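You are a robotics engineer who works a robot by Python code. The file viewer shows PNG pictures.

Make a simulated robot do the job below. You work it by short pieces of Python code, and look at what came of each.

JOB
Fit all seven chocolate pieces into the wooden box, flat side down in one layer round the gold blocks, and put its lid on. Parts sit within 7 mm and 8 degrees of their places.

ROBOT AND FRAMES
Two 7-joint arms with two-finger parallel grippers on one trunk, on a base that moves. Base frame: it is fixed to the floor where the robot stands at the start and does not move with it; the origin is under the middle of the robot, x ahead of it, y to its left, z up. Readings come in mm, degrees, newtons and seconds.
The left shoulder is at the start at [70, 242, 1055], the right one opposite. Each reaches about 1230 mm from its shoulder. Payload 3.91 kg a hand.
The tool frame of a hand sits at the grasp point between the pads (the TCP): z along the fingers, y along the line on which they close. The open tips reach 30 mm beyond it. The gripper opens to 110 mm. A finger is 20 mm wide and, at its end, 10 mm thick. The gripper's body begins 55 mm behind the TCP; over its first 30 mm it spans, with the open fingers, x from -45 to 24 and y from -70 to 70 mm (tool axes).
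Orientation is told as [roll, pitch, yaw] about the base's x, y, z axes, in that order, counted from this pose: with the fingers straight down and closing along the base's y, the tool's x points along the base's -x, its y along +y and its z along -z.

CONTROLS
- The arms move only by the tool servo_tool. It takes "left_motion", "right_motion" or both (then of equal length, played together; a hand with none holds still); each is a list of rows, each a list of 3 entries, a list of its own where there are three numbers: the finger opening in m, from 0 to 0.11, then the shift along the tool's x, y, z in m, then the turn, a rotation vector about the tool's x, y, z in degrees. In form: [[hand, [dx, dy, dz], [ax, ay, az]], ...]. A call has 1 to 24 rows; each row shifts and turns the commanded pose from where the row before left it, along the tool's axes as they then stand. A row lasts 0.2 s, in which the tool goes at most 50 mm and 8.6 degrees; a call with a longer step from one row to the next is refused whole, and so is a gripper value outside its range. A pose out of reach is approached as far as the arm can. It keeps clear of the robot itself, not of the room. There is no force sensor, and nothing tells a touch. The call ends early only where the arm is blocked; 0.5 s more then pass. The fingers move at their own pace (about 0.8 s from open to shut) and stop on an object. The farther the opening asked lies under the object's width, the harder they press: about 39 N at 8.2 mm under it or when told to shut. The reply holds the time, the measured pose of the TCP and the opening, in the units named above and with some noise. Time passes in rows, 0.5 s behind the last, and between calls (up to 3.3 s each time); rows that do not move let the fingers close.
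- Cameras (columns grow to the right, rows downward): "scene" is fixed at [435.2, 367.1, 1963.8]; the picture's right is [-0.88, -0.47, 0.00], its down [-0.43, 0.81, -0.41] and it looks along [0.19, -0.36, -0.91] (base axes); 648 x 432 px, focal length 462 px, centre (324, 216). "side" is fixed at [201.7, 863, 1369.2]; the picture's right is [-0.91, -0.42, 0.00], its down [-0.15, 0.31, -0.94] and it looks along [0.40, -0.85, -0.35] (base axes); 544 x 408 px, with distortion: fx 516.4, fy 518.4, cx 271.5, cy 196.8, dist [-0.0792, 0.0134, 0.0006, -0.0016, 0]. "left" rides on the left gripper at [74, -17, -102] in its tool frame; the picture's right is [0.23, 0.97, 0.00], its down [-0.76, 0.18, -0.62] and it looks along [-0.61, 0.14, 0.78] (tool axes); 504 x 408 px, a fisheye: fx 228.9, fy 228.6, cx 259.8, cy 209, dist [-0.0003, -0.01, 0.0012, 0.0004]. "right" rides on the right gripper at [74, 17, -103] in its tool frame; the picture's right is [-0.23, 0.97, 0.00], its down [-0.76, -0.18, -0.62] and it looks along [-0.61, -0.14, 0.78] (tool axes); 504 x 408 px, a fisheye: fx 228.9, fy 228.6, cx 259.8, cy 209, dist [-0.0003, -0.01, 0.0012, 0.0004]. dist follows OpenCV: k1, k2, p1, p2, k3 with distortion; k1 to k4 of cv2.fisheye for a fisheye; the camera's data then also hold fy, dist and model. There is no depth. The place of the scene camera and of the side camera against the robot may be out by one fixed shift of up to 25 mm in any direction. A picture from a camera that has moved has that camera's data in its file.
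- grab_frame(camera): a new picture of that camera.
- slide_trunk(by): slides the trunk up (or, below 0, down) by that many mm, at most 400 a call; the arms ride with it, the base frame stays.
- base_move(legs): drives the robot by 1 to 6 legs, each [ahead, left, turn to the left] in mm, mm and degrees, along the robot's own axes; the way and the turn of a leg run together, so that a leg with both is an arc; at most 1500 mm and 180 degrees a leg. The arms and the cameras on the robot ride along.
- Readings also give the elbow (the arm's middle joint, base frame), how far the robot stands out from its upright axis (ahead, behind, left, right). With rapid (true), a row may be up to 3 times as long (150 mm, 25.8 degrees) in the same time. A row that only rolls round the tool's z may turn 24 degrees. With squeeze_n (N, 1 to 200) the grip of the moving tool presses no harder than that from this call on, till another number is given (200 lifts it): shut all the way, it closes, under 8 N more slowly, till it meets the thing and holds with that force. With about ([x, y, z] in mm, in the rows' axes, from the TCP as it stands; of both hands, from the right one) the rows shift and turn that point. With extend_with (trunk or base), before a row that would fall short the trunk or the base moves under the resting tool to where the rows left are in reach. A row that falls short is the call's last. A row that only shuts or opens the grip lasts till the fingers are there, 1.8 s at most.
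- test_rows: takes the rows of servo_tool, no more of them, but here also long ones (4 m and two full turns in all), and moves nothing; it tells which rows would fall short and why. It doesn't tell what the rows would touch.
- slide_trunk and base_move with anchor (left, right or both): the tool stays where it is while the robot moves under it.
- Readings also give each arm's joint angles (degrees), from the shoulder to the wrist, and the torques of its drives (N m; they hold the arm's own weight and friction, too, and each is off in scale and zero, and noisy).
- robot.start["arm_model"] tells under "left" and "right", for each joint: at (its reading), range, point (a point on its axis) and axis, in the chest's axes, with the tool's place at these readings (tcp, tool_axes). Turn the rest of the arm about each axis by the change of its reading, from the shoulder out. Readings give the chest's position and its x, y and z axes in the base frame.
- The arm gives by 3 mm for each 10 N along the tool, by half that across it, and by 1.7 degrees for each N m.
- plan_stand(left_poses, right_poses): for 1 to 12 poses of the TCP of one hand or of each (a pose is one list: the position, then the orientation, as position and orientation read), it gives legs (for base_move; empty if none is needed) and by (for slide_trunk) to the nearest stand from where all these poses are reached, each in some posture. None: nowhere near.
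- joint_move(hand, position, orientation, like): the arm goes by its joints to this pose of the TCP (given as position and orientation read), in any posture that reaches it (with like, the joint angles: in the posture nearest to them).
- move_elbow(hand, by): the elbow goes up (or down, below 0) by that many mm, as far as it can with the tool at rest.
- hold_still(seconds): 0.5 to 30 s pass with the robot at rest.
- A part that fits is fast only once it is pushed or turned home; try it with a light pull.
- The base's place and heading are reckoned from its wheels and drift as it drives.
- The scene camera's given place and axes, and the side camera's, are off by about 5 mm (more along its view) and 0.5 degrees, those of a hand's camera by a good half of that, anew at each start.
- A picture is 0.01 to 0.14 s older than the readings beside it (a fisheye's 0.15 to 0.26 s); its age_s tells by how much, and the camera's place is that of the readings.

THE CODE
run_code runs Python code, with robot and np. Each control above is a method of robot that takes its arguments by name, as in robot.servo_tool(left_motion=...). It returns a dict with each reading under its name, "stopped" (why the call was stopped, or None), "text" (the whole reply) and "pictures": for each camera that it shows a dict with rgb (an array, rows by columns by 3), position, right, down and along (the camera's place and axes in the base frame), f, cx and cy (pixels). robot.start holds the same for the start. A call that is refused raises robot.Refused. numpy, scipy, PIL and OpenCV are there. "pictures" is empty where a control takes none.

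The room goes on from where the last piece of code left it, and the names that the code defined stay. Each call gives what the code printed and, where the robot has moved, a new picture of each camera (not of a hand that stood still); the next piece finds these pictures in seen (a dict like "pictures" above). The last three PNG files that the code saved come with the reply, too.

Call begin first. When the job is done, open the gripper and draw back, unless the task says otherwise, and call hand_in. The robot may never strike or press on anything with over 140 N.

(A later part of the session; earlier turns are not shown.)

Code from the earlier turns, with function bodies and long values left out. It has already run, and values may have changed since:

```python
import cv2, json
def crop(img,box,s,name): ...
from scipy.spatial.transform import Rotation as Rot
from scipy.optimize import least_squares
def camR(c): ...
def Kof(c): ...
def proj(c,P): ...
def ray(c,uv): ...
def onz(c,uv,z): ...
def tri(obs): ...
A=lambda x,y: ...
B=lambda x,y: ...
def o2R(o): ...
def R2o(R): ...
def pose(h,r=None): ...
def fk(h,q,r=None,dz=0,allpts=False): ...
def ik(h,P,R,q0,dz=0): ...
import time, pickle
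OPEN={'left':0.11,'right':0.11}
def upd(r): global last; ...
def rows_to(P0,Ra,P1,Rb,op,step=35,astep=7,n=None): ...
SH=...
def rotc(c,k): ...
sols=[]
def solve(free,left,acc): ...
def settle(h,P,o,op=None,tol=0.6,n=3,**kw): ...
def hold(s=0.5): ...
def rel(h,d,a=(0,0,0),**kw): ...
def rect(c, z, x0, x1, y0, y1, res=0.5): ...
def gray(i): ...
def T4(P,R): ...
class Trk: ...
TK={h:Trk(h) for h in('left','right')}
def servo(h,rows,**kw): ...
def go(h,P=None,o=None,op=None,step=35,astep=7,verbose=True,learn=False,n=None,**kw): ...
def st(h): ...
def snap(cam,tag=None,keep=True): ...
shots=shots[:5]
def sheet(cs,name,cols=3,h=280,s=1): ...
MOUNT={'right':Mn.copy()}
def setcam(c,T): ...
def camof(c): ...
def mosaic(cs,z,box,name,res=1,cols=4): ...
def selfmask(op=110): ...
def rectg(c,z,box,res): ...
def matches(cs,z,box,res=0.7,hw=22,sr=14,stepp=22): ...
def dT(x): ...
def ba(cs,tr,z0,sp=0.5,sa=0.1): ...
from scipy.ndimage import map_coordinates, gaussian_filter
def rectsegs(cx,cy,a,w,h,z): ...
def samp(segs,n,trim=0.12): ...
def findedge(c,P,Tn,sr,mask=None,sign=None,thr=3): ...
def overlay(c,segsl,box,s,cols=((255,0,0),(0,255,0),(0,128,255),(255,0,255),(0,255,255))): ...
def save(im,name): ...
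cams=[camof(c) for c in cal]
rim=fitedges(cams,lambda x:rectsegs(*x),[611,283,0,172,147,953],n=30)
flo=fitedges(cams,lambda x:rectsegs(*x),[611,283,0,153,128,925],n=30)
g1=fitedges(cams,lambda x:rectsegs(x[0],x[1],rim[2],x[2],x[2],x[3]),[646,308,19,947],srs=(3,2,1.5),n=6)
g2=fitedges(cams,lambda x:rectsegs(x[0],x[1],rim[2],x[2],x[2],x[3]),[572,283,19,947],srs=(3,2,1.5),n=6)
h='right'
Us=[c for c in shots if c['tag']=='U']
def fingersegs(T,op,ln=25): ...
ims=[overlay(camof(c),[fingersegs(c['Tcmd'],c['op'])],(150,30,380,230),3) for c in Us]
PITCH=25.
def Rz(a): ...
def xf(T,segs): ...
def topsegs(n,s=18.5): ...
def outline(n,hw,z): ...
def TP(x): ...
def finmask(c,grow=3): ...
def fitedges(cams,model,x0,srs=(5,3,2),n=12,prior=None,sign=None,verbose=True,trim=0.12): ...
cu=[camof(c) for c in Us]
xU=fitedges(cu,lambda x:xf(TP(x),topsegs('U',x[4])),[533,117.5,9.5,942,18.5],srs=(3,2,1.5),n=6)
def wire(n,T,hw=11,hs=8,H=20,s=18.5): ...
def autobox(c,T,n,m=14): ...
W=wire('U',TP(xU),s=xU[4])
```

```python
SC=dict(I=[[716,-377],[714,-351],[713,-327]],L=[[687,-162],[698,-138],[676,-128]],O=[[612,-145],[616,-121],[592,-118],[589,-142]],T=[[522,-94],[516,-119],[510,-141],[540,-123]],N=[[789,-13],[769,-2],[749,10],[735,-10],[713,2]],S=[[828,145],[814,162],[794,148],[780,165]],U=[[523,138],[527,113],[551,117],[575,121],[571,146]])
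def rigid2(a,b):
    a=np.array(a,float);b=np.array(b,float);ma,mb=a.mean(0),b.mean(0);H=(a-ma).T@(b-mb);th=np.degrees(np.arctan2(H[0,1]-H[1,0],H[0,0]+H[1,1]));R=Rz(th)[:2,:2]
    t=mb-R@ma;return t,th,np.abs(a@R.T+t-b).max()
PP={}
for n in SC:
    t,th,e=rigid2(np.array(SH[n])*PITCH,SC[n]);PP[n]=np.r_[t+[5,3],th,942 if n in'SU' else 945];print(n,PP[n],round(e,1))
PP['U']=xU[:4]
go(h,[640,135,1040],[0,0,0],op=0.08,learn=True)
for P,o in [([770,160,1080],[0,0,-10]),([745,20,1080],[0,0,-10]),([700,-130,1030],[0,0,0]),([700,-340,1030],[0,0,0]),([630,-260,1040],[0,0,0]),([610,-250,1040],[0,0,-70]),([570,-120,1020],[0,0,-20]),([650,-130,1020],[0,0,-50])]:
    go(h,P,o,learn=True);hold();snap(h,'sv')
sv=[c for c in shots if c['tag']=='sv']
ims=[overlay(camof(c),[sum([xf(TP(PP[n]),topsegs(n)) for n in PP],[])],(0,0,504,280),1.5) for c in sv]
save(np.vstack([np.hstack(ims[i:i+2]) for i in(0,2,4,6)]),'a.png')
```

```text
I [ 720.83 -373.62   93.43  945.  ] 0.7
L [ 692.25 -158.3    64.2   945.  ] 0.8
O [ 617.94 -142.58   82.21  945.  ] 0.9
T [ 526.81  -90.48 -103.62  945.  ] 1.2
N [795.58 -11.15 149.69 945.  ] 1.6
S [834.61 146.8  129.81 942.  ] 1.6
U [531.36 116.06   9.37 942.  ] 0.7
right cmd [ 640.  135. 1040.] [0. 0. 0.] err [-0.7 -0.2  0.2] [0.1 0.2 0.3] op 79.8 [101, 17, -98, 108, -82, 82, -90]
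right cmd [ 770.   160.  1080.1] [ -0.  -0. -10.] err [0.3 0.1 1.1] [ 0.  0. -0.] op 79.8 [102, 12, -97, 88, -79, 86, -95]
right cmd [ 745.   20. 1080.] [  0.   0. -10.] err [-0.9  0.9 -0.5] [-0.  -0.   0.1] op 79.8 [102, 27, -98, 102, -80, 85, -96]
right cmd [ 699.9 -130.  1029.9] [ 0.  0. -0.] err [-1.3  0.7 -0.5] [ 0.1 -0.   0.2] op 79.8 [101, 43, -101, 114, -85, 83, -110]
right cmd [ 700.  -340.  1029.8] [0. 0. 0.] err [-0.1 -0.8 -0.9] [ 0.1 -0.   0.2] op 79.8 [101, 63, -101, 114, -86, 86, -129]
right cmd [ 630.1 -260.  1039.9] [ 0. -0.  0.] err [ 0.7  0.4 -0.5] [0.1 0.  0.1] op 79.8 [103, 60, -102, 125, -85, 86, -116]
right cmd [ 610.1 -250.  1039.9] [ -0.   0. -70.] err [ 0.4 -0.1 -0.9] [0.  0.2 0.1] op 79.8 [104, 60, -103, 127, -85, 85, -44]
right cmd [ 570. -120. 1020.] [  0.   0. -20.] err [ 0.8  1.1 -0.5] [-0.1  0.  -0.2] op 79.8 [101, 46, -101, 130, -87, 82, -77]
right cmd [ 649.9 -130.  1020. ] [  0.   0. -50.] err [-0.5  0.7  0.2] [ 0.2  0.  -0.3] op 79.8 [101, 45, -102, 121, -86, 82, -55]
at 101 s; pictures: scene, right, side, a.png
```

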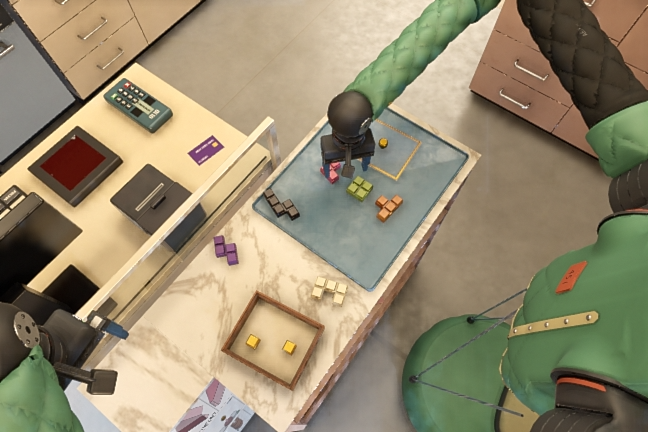

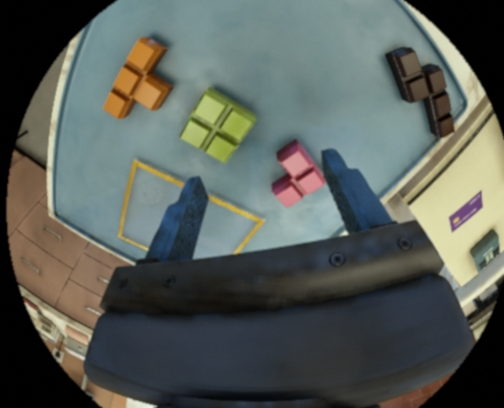

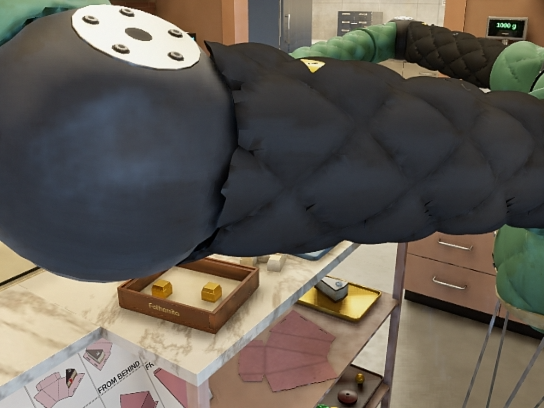

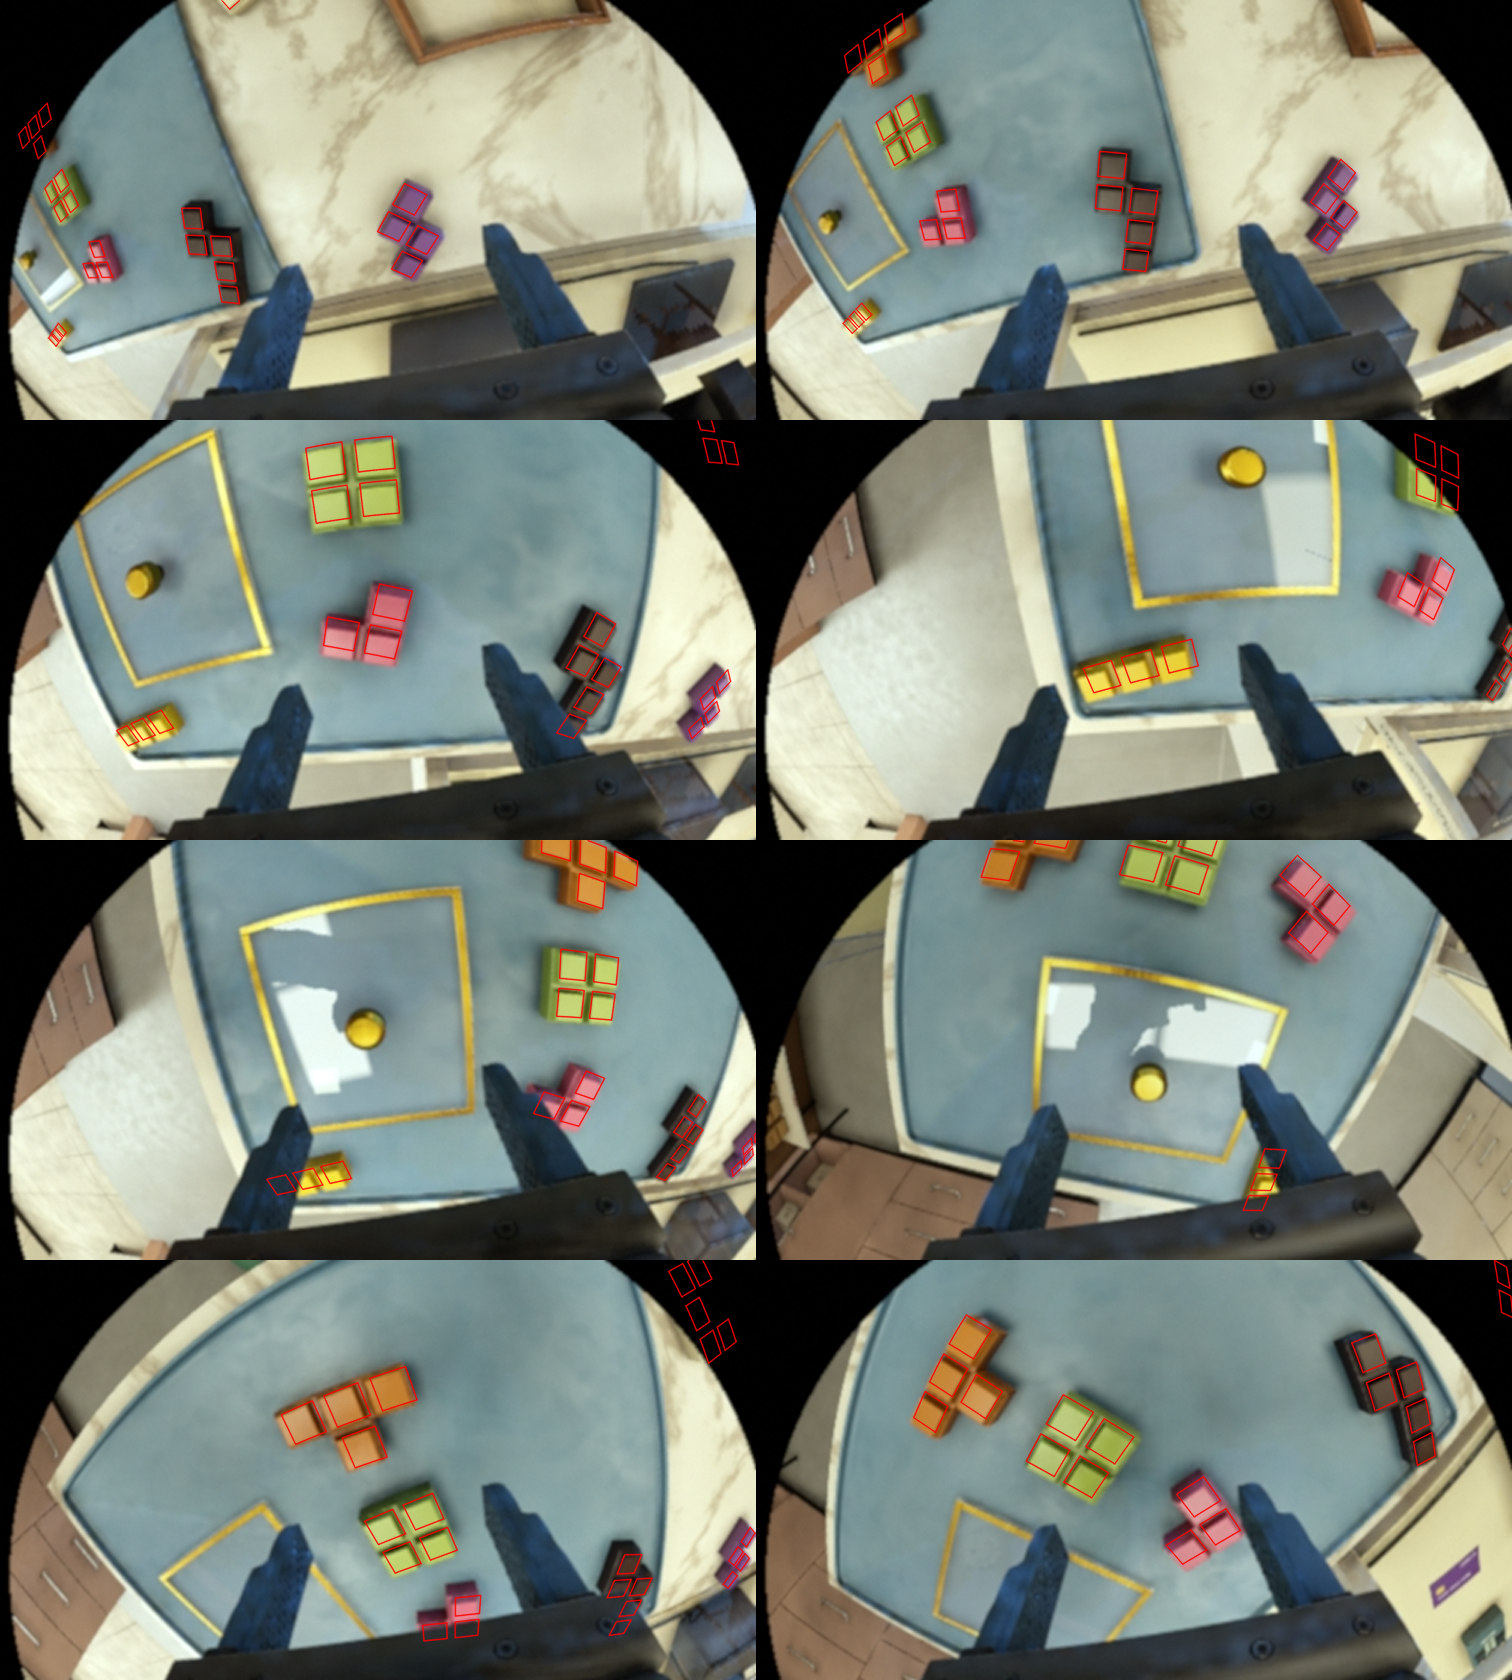

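```python
cs=[camof(c) for c in sv]
def score(c,segs,n=5,mask=None):
    P,Tn=samp(segs,n,0.2);uv=proj(c,P);t=proj(c,P+Tn*.5)-uv;t/=np.linalg.norm(t,axis=1)[:,None];nr=np.c_[-t[:,1],t[:,0]]
    if 'g' not in c: c['g']=np.log(c['rgb'].astype(np.float32).mean(2)+15)
    cen=proj(c,P+np.cross([0,0,1],Tn))-uv;sg=np.sign((cen*nr).sum(1))[:,None];nr=nr*sg
    a=map_coordinates(c['g'],(uv+nr)[:,::-1].T,order=1,mode='nearest');b=map_coordinates(c['g'],(uv-nr)[:,::-1].T,order=1,mode='nearest')
    d=np.clip(a-b,-0.1,0.25)
    if mask is not None: d=d*(mask[np.clip(uv[:,1].astype(int),0,407),np.clip(uv[:,0].astype(int),0,503)]>0)
    return d.sum()
def coarse(cams,n,x0,r=4,ra=4):
    x=np.array(x0,float);ms=[finmask(c) for c in cams];cen=np.r_[np.mean(SH[n],0)*PITCH,0];sg=topsegs(n)
    c0=x[:2]+(Rz(x[2])@cen)[:2];best=(-1e9,None)
    for da in np.arange(-ra,ra+.1,2):
        for dx in np.arange(-r,r+.1,1):
            for dy in np.arange(-r,r+.1,1):
                y=np.r_[c0+[dx,dy]-(Rz(x[2]+da)@cen)[:2],x[2]+da,x[3]];s=sum(score(c,xf(TP(y),sg),3,m) for c,m in zip(cams,ms))
                if s>best[0]: best=(s,y)
    return best[1]
def fitpiece(cams,n,x0,zs=0.01,co=True,**kw):
    if co: x0=coarse(cams,n,x0)
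    return fitedges(cams,lambda x:xf(TP(x),topsegs(n)),x0,srs=(1.75,1.25,1.25),n=6,prior=[5,5,5,zs],trim=0.2,**kw)
use=dict(I=[3,2,4],L=[2,7,5,1],O=[2,4,6,7],T=[6,7],N=[0,1,2,7],S=[0,1])
t0=time.time()
for n,ii in use.items():
    print(n,end=' ');PP[n]=fitpiece([cs[i] for i in ii],n,PP[n],zs=3)
print(time.time()-t0)
PP['U']=xU[:4]
def tile(c,n,T,sz=500,full=True,extra=[]):
    uv=proj(c,np.array([a for a,b in xf(T,outline(n,12,0)+outline(n,12,-20))]));ce=(uv.min(0)+uv.max(0))/2;hw=int(np.ptp(uv,axis=0).max()/2+16)
    x0=int(np.clip(ce[0]-hw,0,504-2*hw));y0=int(np.clip(ce[1]-hw,0,408-2*hw))
    im=overlay(c,(wire(n,T,11.3) if full else [xf(T,topsegs(n))])+extra,(x0,y0,x0+2*hw,y0+2*hw),sz/(2*hw))
    return cv2.resize(im,(sz,sz))
ims=[tile(cs[ii[0]],n,TP(PP[n]),full=False) for n,ii in use.items()]
save(np.vstack([np.hstack(ims[:3]),np.hstack(ims[3:])]),'a.png')
lid=fitedges([cs[i] for i in(2,3,4,5,6,7)],lambda x:rectsegs(*x),[617,-265,-4.5,162,137,928],n=20,srs=(6,3,2))
save(np.vstack([overlay(cs[i],[rectsegs(*lid)],(120,0,400,230),4) for i in(4,5)]),'b.png')
```

```text
I [ 720.65 -370.84   92.59  944.64] n 65 med 0.2
L [ 696.88 -161.34   66.28  947.6 ] n 249 med 0.19
O [ 620.15 -143.81   81.5   946.42] n 264 med 0.29
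T [ 526.64  -93.87 -104.32  946.78] n 174 med 0.14
N [797.86 -11.35 149.98 947.25] n 316 med 0.21
S [839.04 148.35 129.71 944.04] n 174 med 0.21
11.168461084365845
[ 614.12 -266.5    -4.73  158.32  133.58  929.37] n 283 med 0.25
at 101 s; pictures: a.png, b.png
```

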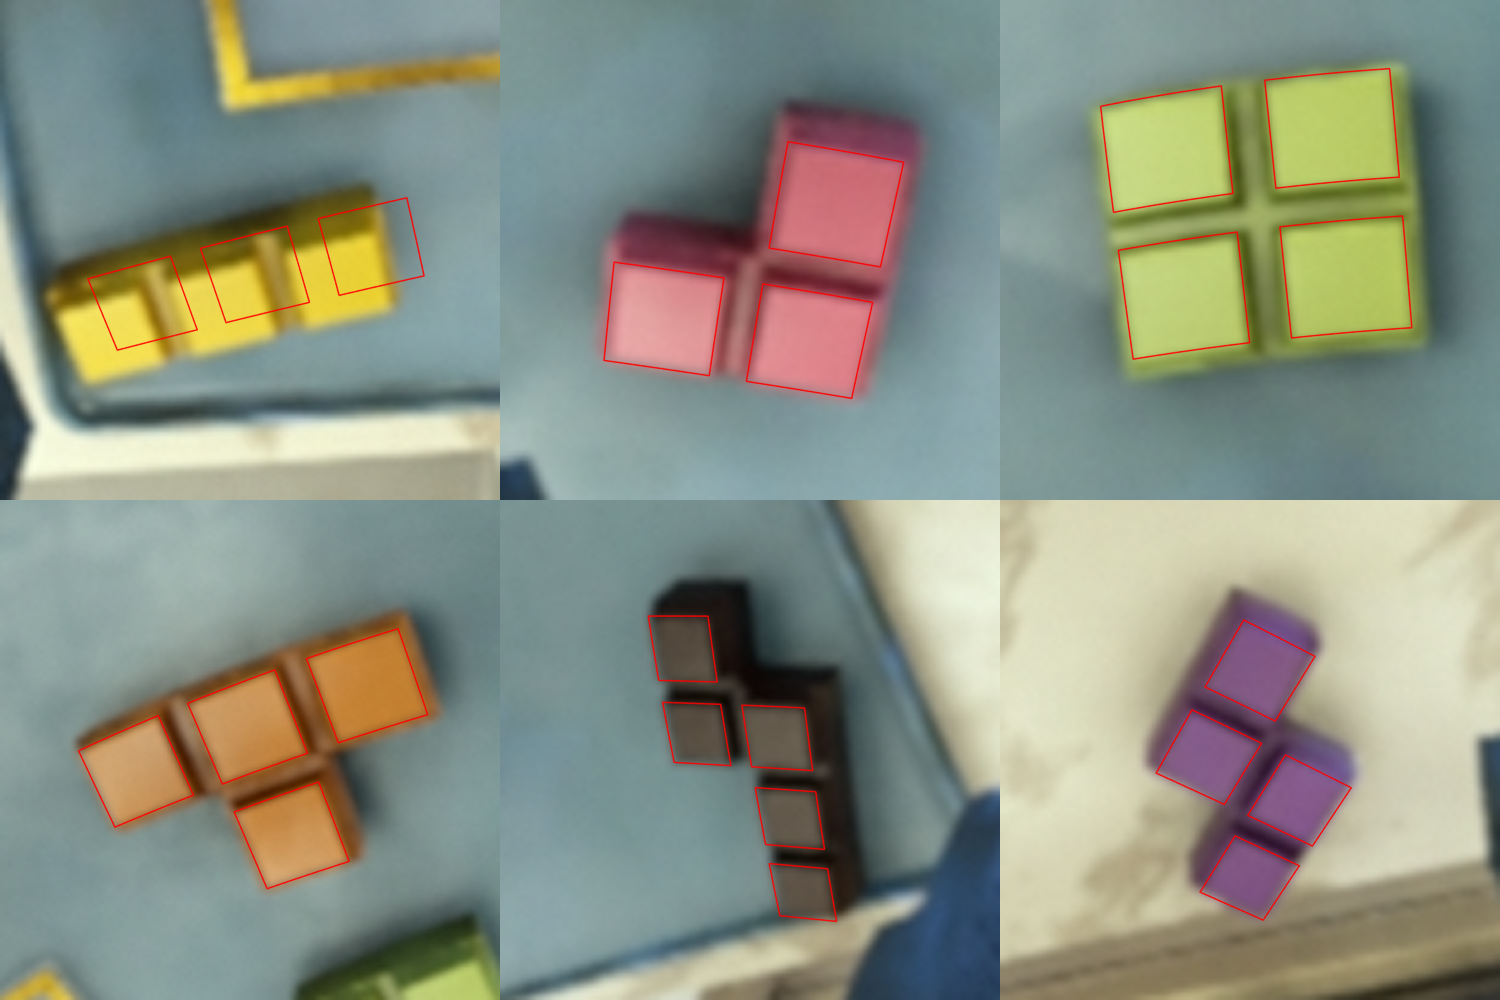

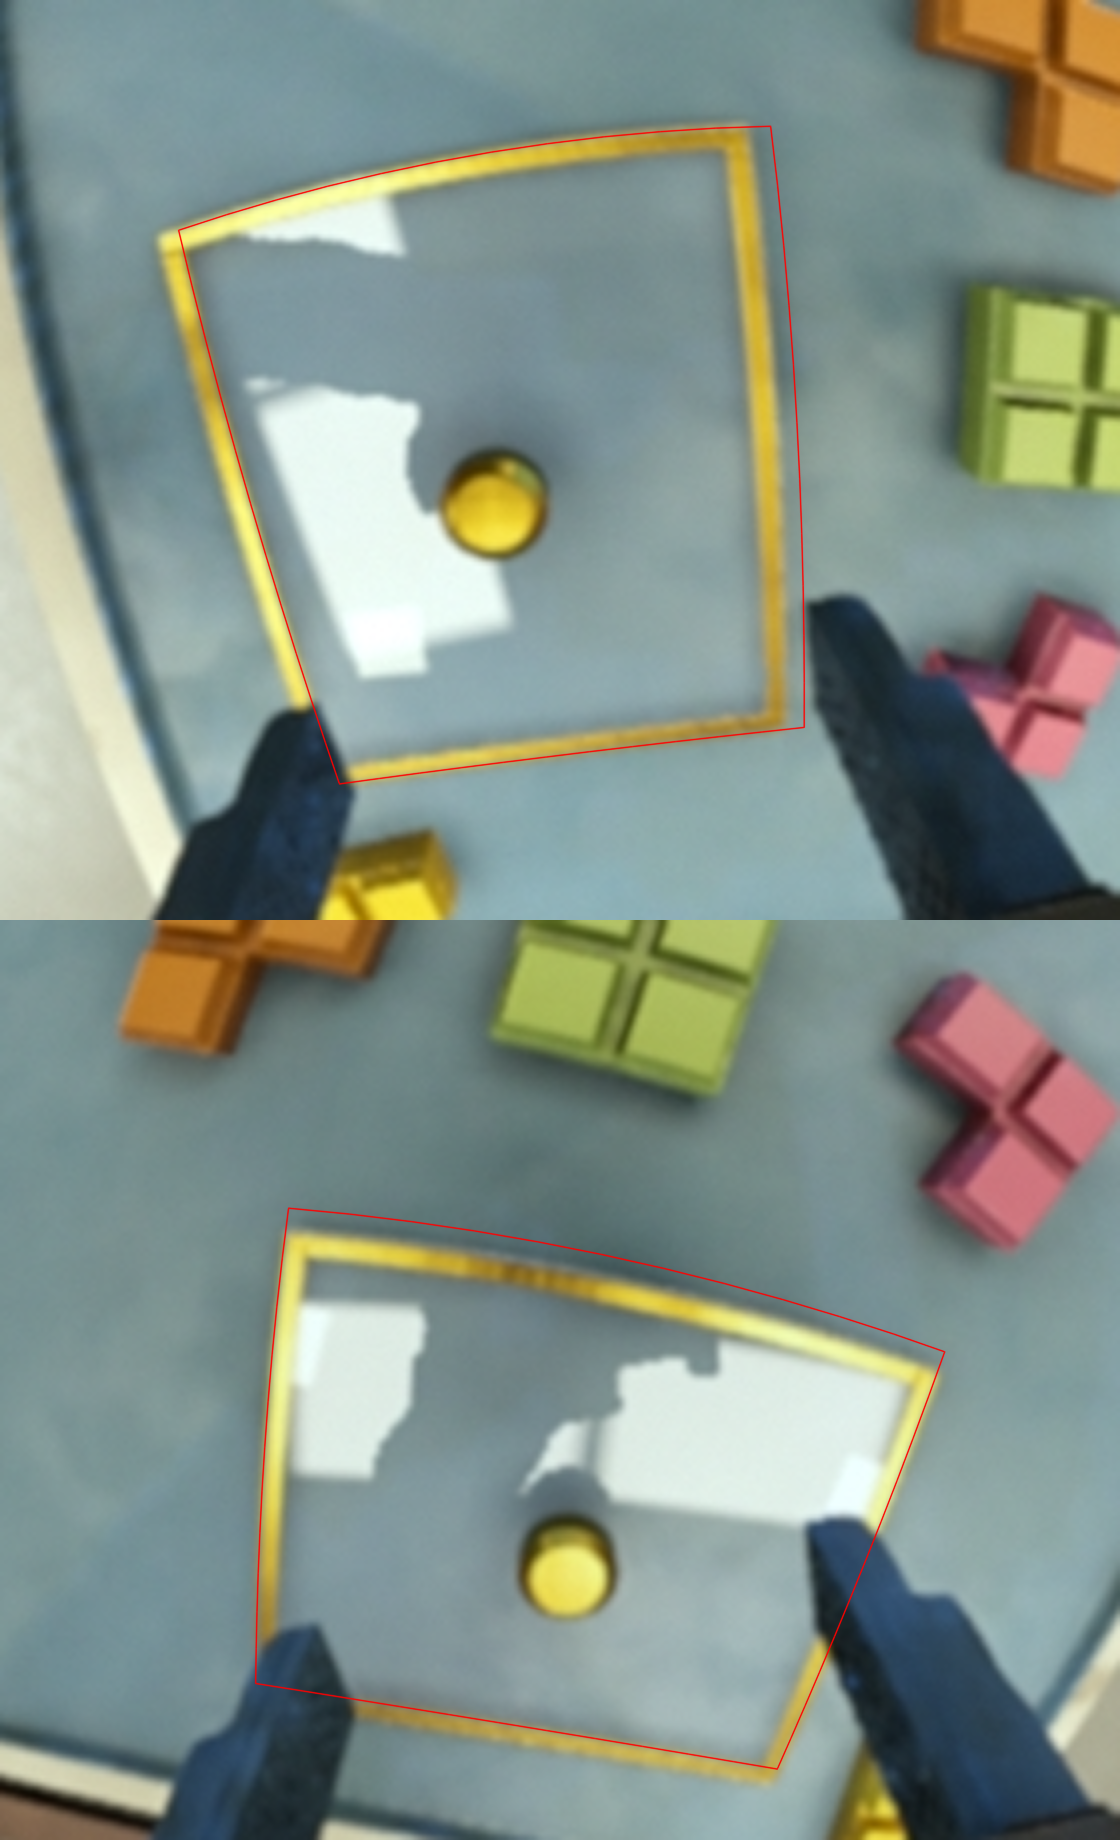

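```python
BOX=dict(c=np.array([608.9,283.45]),a=0.9,floor=930.3,rim=955.5,top=950.3)
def cellxy(i,j): return BOX['c']+Rz(BOX['a'])[:2,:2]@np.array([(i-2.5)*PITCH,(j-2)*PITCH])
print(cellxy(4,3),g1[:2],cellxy(1,2),g2[:2])
SOL={n:set(cs_) for n,(k,cs_) in sols[0].items()}
def maps(n):
    out=[]
    for k in range(4):
        c=rotc(SH[n],k);m=min(c);t=min(SOL[n]);o=(t[0]-m[0],t[1]-m[1])
        if {(x+o[0],y+o[1]) for x,y in c}==SOL[n]: out.append((k,o))
    return out
def wrap(a): return (a+270)%360-270
def plan(n,k,g,yaw,depth,bias=(0,0)):
    o=dict(maps(n))[k]
    Tt=TP([*(cellxy(*o)+bias),BOX['a']+90*k,BOX['top']])
    Th=T4([*(cellxy(*g)+bias),BOX['top']-depth+30],o2R([0,0,yaw+BOX['a']]))
    return dict(n=n,Tt=Tt,G=np.linalg.inv(Tt)@Th,depth=depth)
def yawof(T): return wrap(R2o(T[:3,:3])[2])
def goyaw(h,P,yaw,op=None,**kw):
    # turn the short or long way as the wrist's range asks, via steps of under 120 degrees
    P0,Ra=TK[h].pose();y0=wrap(R2o(Ra)[2]);y1=wrap(yaw);m=int(np.ceil(max(abs(y1-y0),1)/120));vb=kw.pop('verbose',True)
    for i in range(1,m+1): go(h,P0+(np.array(P)-P0)*i/m,[0,0,y0+(y1-y0)*i/m],op,verbose=vb and i==m,**kw)
def goT(T,dz=0,op=None,**kw): goyaw(h,T[:3,3]+[0,0,dz],yawof(T),op,**kw)
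for n in SH: print(n,maps(n))
pl=plan('L',0,(5,2.5),-180,15,bias=(0.3,0))
Tg=TP(PP['L'])@pl['G'];print(Tg[:3,3],yawof(Tg))
goT(Tg,45,op=0.07,learn=True);hold();c1=camof(snap(h,'L'))
x=fitpiece([c1],'L',PP['L'],zs=2)
goT(Tg,22,learn=True);hold();c2=camof(snap(h,'L'))
x=fitpiece([c2],'L',PP['L'],zs=2)
save(np.hstack([tile(c,'L',TP(x),600,extra=[fingersegs(c['Tcmd'],c['op'])]) for c in(c1,c2)]),'a.png')
```

```text
[646.   309.04] [645.84 308.98] [571.4  282.86] [571.16 282.85]
I [(1, (0, 1)), (3, (0, 3))]
L [(0, (4, 2))]
O [(0, (4, 0)), (1, (5, 0)), (2, (5, 1)), (3, (4, 1))]
T [(2, (2, 4))]
N [(2, (5, 4))]
S [(0, (0, 0)), (2, (2, 1))]
U [(1, (3, 0))]
[ 695.49 -133.42  962.6 ] -113.72226259522787
right cmd [ 695.5 -133.4 1007.6] [  -0.    -0.  -113.7] err [-0.2  0.  -0.1] [-0.1  0.3  0. ] op 69.7 [101, 43, -104, 115, -85, 81, 4]
[ 697.14 -162.79   65.78  945.43] n 68 med 0.12
right cmd [ 695.5 -133.4  984.6] [  -0.    -0.  -113.7] err [-0.6  0.1 -0. ] [-0.1  0.1  0.2] op 69.7 [100, 43, -104, 115, -87, 80, 4]
[ 697.44 -161.35   66.15  946.84] n 63 med 0.18
at 106 s; pictures: scene, right, side, a.png
```

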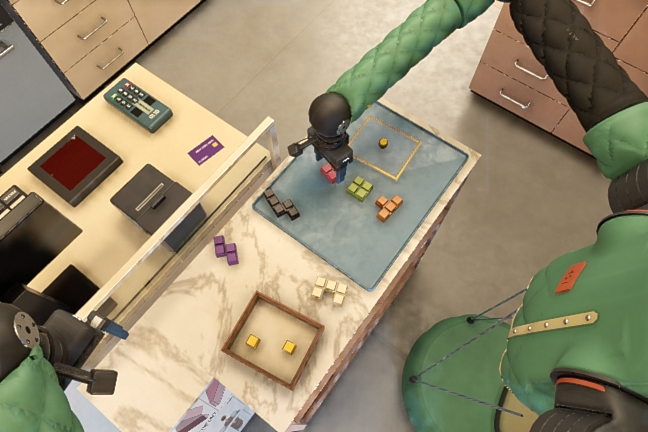

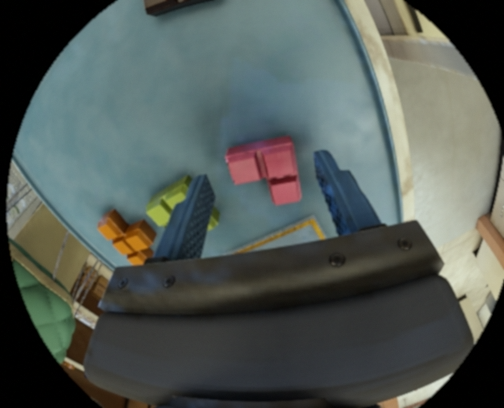

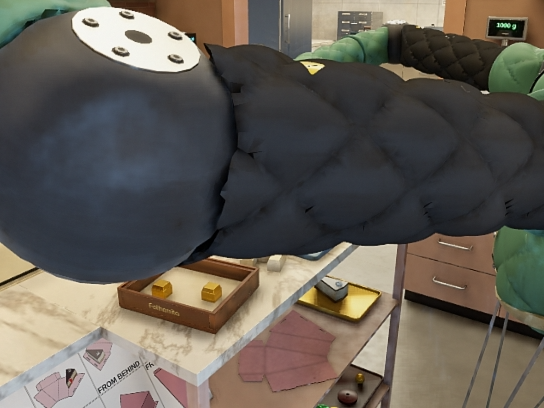

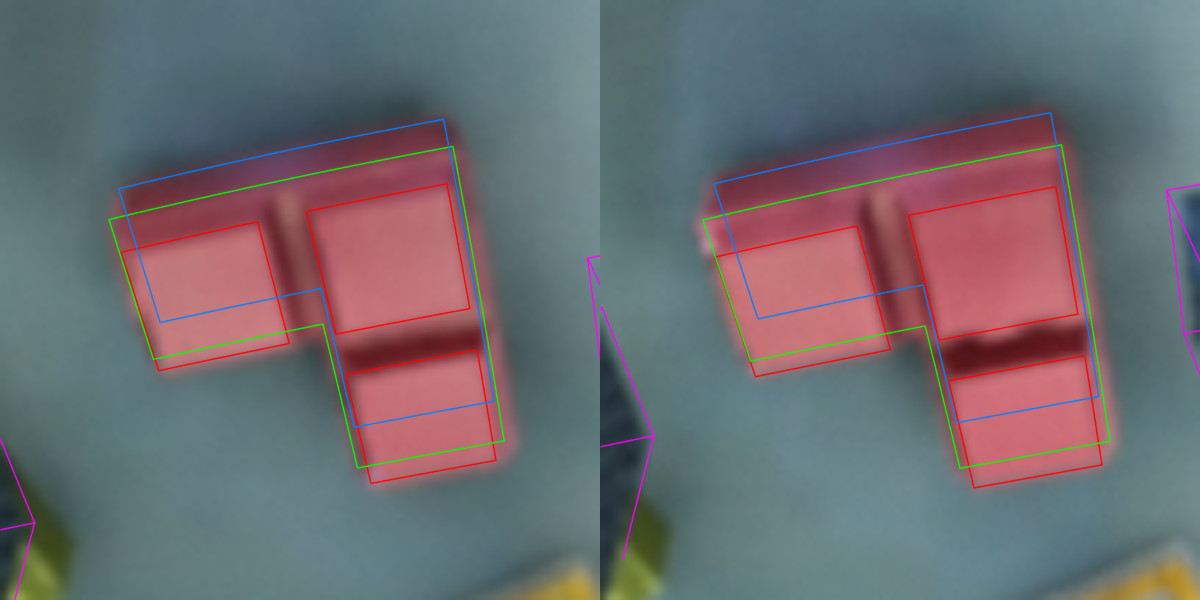

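```python
def grip(op,sq=None,wait=3):
    OPEN[h]=op;kw={} if sq is None else dict(squeeze_n=sq)
    r=servo(h,[[op,[0,0,0],[0,0,0]]]*wait,**kw);return r
F=np.diag([-1.,1,-1,1])
def inhand(c,pl,G0=None,co=True,zs=1.5,tilt=None):
    # piece pose in a level frame fixed to the tool (tool axes times diag(-1,1,-1))
    cc=setcam(c,F@MOUNT[h]);cc.pop('g',None)
    T=F@np.linalg.inv(pl['G'] if G0 is None else G0)
    x0=np.r_[T[0,3],T[1,3],np.degrees(np.arctan2(T[1,0],T[0,0])),T[2,3]]
    x=fitpiece([cc],pl['n'],x0,zs=zs,co=co);print('  nominal',x0,'diff',x-x0)
    if tilt:
        cen=np.r_[np.mean(SH[pl['n']],0)*PITCH,0]
        def mk(y): return TP(y)@T4(cen,np.eye(3))@T4([0,0,0],Rot.from_rotvec([y[4],y[5],0],degrees=True).as_matrix())@T4(-cen,np.eye(3))
        print('  with tilt',end=' ');fitedges([cc],lambda y:xf(mk(y),topsegs(pl['n'])),np.r_[x,0,0],srs=(1.5,1.25),n=6,prior=[5,5,5,zs,5,5],trim=0.2)
    return np.linalg.inv(F@TP(x)),cc,x
PP['L']=x
Tg=TP(PP['L'])@pl['G']
goT(Tg,0,step=12);hold();c3=camof(snap(h,'L'))
x=fitpiece([c3],'L',PP['L'],zs=2,co=False)
grip(0.0,15,6);st(h)
c4=snap(h,'L');G,cc4,x4=inhand(c4,pl)
goT(Tg,60,step=15);hold();c5=snap(h,'L');G,cc5,x5=inhand(c5,pl,tilt=True)
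save(np.hstack([tile(cc4,'L',TP(x4),600),tile(cc5,'L',TP(x5),600)]),'a.png')
```

```text
right cmd [ 696.1 -133.4  961.8] [   0.     0.  -113.9] err [-0.9 -0.3 -0.9] [-0.   0.2  0.4] op 69.7 [98, 43, -106, 114, -89, 78, 4]
[ 697.99 -161.42   66.2   947.9 ] n 71 med 0.22
right cmd [ 696.1 -133.4  961.8] [   0.     0.  -113.9] err [-0.1  0.5  1. ] [-0.2  0.1 -0.1] op 48.1 [98, 43, -106, 114, -89, 78, 5]
[ 25.98  12.7  180.05 -15.59] n 60 med 0.12
  nominal [ 25.   12.5 180.  -15. ] diff [ 0.98  0.2   0.05 -0.59]
right cmd [ 696.1 -133.4 1021.8] [   0.     0.  -113.9] err [ 0.5 -0.1  0.6] [-0.1  0.2 -0.1] op 48.1 [103, 43, -104, 115, -84, 82, 4]
[ 25.15  12.99 180.47 -14.88] n 51 med 0.13
  nominal [ 25.   12.5 180.  -15. ] diff [0.15 0.49 0.47 0.12]
  with tilt [ 25.23  12.99 180.37 -14.56  -1.1   -1.61] n 65 med 0.17
at 112 s; pictures: scene, right, side, a.png
```

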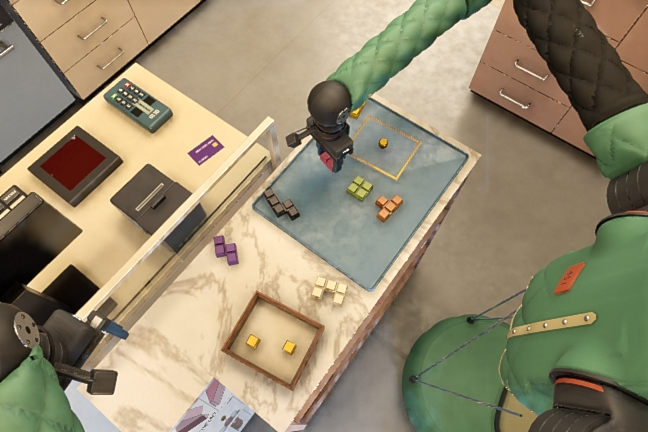

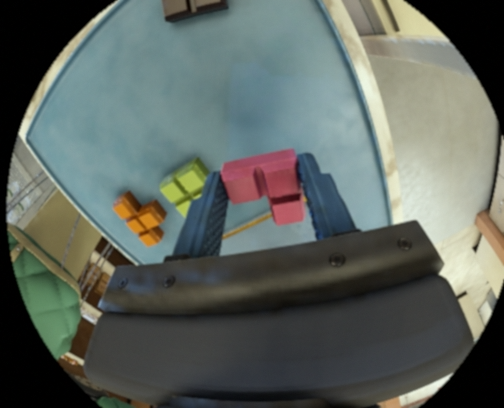

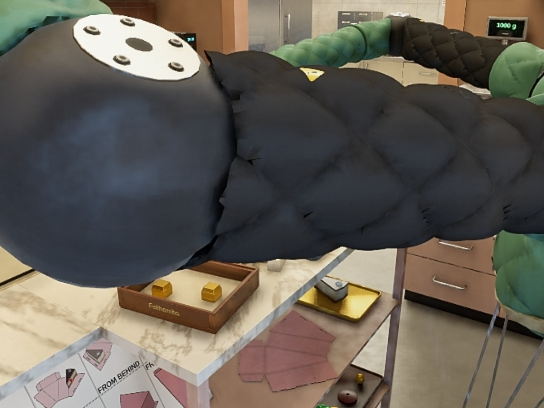

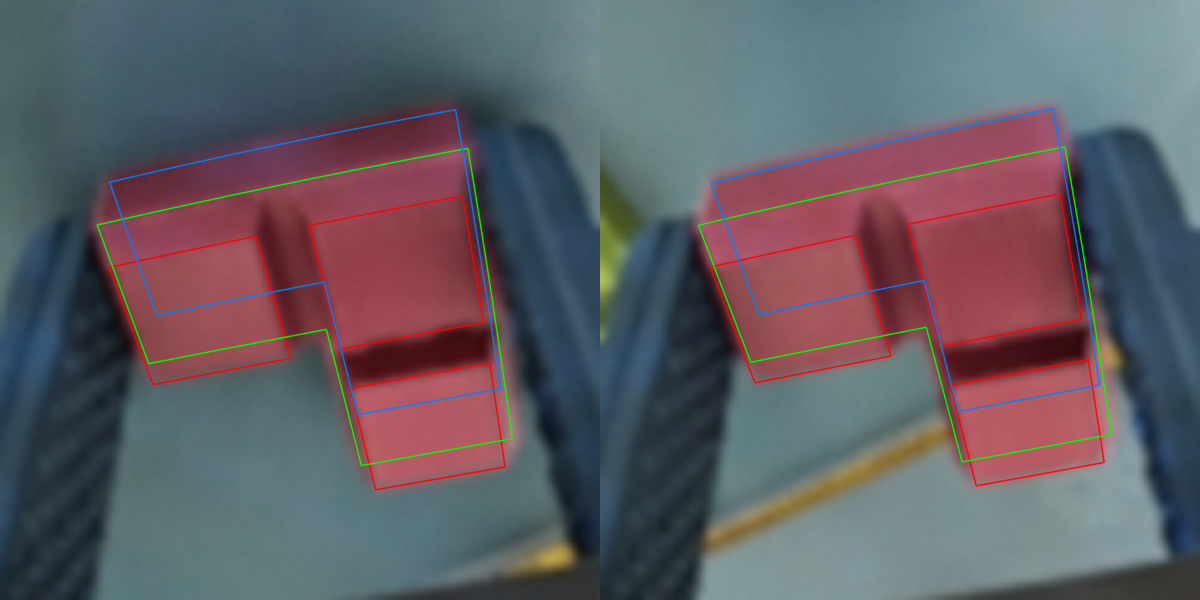

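```python
HW=11.7
def wire(n,T,hw=HW,hs=8,H=20,s=18.5): return [xf(T,topsegs(n,s)),xf(T,outline(n,HW,-hs)),xf(T,outline(n,HW,-H))]
PLACED={}
def piecemask(c,n,T,m,grow=5):
    for i,j in SH[n]:
        p=np.array([[i*PITCH+a,j*PITCH+b,z] for a in(-12.5,12.5) for b in(-12.5,12.5) for z in(0,-20)])@T[:3,:3].T+T[:3,3]
        hh=cv2.convexHull(np.round(proj(c,p)).astype(np.int32));cv2.fillPoly(m,[hh],0)
        if grow: cv2.polylines(m,[hh],True,0,grow)
    return m
BX=np.array([0,0,0.])  # box shift (x,y,yaw) since it was measured
def boxT(): return T4([*BOX['c'],0],Rz(BOX['a']))
def boxsegs(c):
    B=boxT();p=np.linalg.inv(B)@np.r_[c['position'],1]
    ins=lambda w,hh:[p[1]>-hh/2+3,p[0]<w/2-3,p[1]<hh/2-3,p[0]>-w/2+3]
    r=[s for s,k in zip(rectsegs(0,0,0,rim[3],rim[4],rim[5]),ins(rim[3],rim[4])) if k]
    f=[s for s,k in zip(rectsegs(0,0,0,flo[3],flo[4],flo[5]),ins(flo[3],flo[4])) if k]
    g=rectsegs(37.5,25,0,18.3,18.3,BOX['top'])+rectsegs(-37.5,0,0,18.3,18.3,BOX['top'])
    return xf(B,r),xf(B,f),xf(B,g)
def locate(c,pl=None,G=None,srs=(3,2,1.5),verbose=True):
    # the hand's pose against the box: returns the true tool pose
    Tc=c['Tcmd'];x=np.zeros(6)
    def tool(x): return T4(Tc[:3,3]+x[:3],Rot.from_rotvec(x[3:],degrees=True).as_matrix()@Tc[:3,:3])
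    cam=lambda x:setcam(c,tool(x)@MOUNT[h])
    for sr in srs:
        cc=cam(x);m=finmask(cc,5)
        if pl: piecemask(cc,pl['n'],tool(x)@np.linalg.inv(G),m)
        m2=m.copy()
        for n,T in PLACED.items(): piecemask(cc,n,T,m2,9)
        r,f,g=boxsegs(cc);PT=[];E=[]
        for segs,nn,mm,tr_ in((r,40,m,0.04),(f,25,m2,0.08),(g,6,m,0.2)):
            if not segs: continue
            P,Tn=samp(segs,nn,tr_);e=findedge(cc,P,Tn,sr if nn>6 else min(sr,1.75),mm,None,6);PT.append(P[e[2]]);E.append((e[0][e[2]],e[1][e[2]]))
        P=np.vstack(PT);U=np.vstack([e[0] for e in E]);N_=np.vstack([e[1] for e in E])
        res=least_squares(lambda x:np.r_[((proj(cam(x),P)-U)*N_).sum(1),0.8*x/[3,3,1.0,0.15,0.15,0.5]],x,loss='soft_l1',f_scale=0.4);x=res.x
    if verbose: print('locate',x.round(2),[len(p) for p in PT],'med',np.median(np.abs(res.fun)).round(2))
    return tool(x),cam(x)
def p4(T): return np.r_[T[0,3],T[1,3],np.degrees(np.arctan2(T[1,0],T[0,0])),T[2,3]]
def cen(n,T): return T[:3,:3]@np.r_[np.mean(SH[n],0)*PITCH,0]+T[:3,3]
def perr(pl,Tp):
    e=cen(pl['n'],Tp)-cen(pl['n'],pl['Tt']);return np.r_[e,(p4(Tp)[2]-p4(pl['Tt'])[2]+180)%360-180]
def boxview(cc,extra=[],s=4,plain=False):
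    uv=proj(cc,samp(rectsegs(*rim),9,0)[0]);lo=np.maximum(uv.min(0)-8,0).astype(int);hi=np.minimum(uv.max(0)+8,[504,275]).astype(int)
    L_=[] if plain else [sum(boxsegs(cc),[]),sum([xf(T,topsegs(n)) for n,T in PLACED.items()],[])]+extra
    return overlay(cc,L_,(lo[0],lo[1],hi[0],hi[1]),s)
def look(pl,G,name='a.png'):
    hold();c=snap(h,'box'+pl['n']);Tt,cc=locate(c,pl,G);Tp=Tt@np.linalg.inv(G);e=perr(pl,Tp);print('piece error',e)
    if name: save(boxview(cc,[xf(Tp,outline(pl['n'],HW,-20))+xf(Tp,topsegs(pl['n'])),xf(pl['Tt'],outline(pl['n'],HW,-20))]),name)
    return Tt,c
def aim(pl,G,Tt,c,dz,**kw):
    want=pl['Tt']@G;Tc=c['Tcmd']
    P=Tc[:3,3]+want[:3,3]+[0,0,dz]-Tt[:3,3];y=yawof(Tc)+(yawof(want)-yawof(Tt)+180)%360-180
    goyaw(h,P,y,**kw)
def Gof(x): return np.linalg.inv(F@TP(x))
G=Gof([25.6,12.8,180.2,-15.3])
Tw=pl['Tt']@G
goyaw(h,[*Tw[:2,3],1030],yawof(Tw),learn=True)
Tt,c=look(pl,G,'b.png')
aim(pl,G,Tt,c,31,step=12)
Tt,c=look(pl,G);_=inhand(c,pl,G,co=False)
```

```text
right cmd [ 672.1  297.2 1030. ] [   0.     0.  -179.3] err [-0.2 -0.1 -1.3] [ 0.2 -0.1  0.2] op 29.6 [102, -1, -101, 89, -79, 79, 87]
locate [-0.   -0.25 -1.19 -0.07 -0.    0.21] [46, 29, 0] med 0.21
piece error [-0.01 -0.3  63.18  0.22]
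right cmd [672.1 297.4 997.8] [   0.     0.  -179.5] err [ 0.1  0.6 -1.8] [-0.1  0.1  0.3] op 0.0 [100, -1, -102, 89, -80, 78, 87]
locate [-0.02  0.92 -0.66 -0.05  0.02  0.36] [43, 28, 0] med 0.18
piece error [-0.01  1.13 31.53  0.15]
[  25.89   12.8  -179.67  -15.29] n 5 med 0.0
  nominal [  25.6   12.8 -179.8  -15.3] diff [0.29 0.   0.13 0.01]
at 118 s; pictures: scene, right, side, b.png, a.png
```

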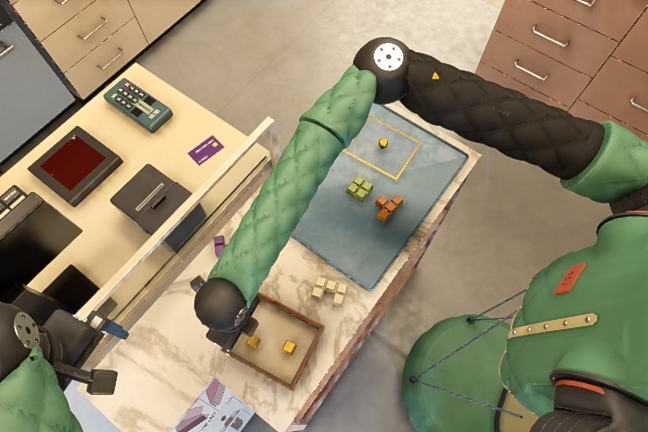

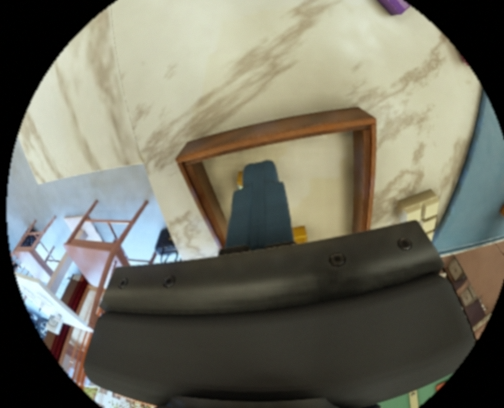

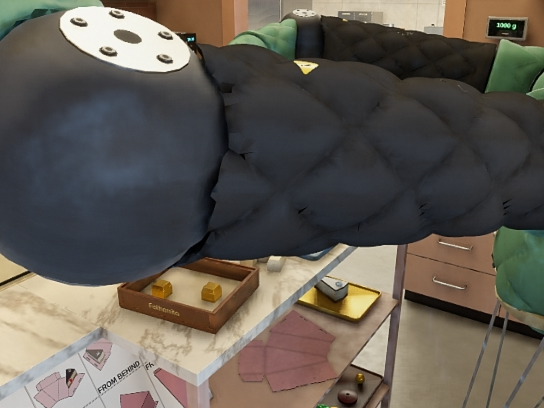

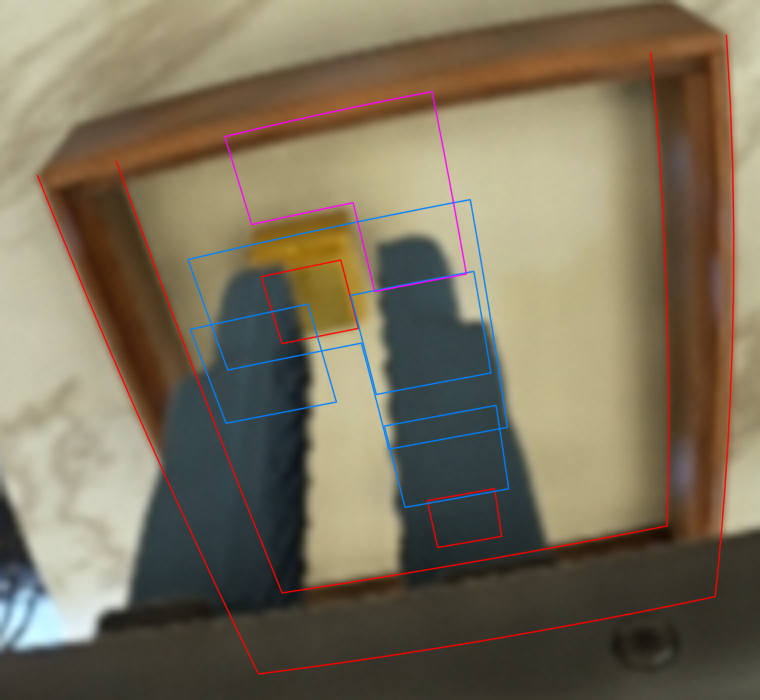

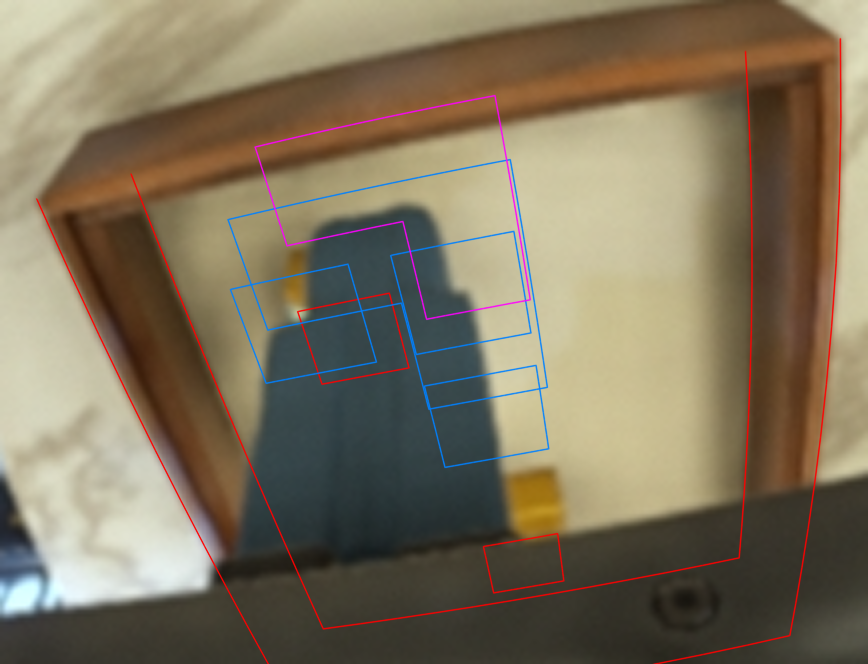

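```python
for c in shots[-2:]: print(c['tag'],c['op'])
crop(shots[-2]['rgb'],(0,0,504,280),2.5,'b.png')
goyaw(h,[660,260,1100],-100,op=0.07,learn=True)
goyaw(h,[660,60,1130],0,learn=True);hold();c=snap(h,'find')
crop(c['rgb'],(0,0,504,280),2.5,'a.png')
```

```text
boxL 13.4
boxL 0.0
right cmd [ 660.  260. 1100.] [   0.    0. -100.] err [-0.6 -0.1  0.1] [ 0.1 -0.1  0.1] op 70.0 [102, 4, -93, 94, -79, 87, 9]
right cmd [ 660.   60. 1130.] [ 0. -0.  0.] err [1.  0.6 0.1] [ 0.2 -0.3  0.5] op 70.0 [99, 25, -87, 110, -81, 93, -95]
at 124 s; pictures: scene, right, side, b.png, a.png
```

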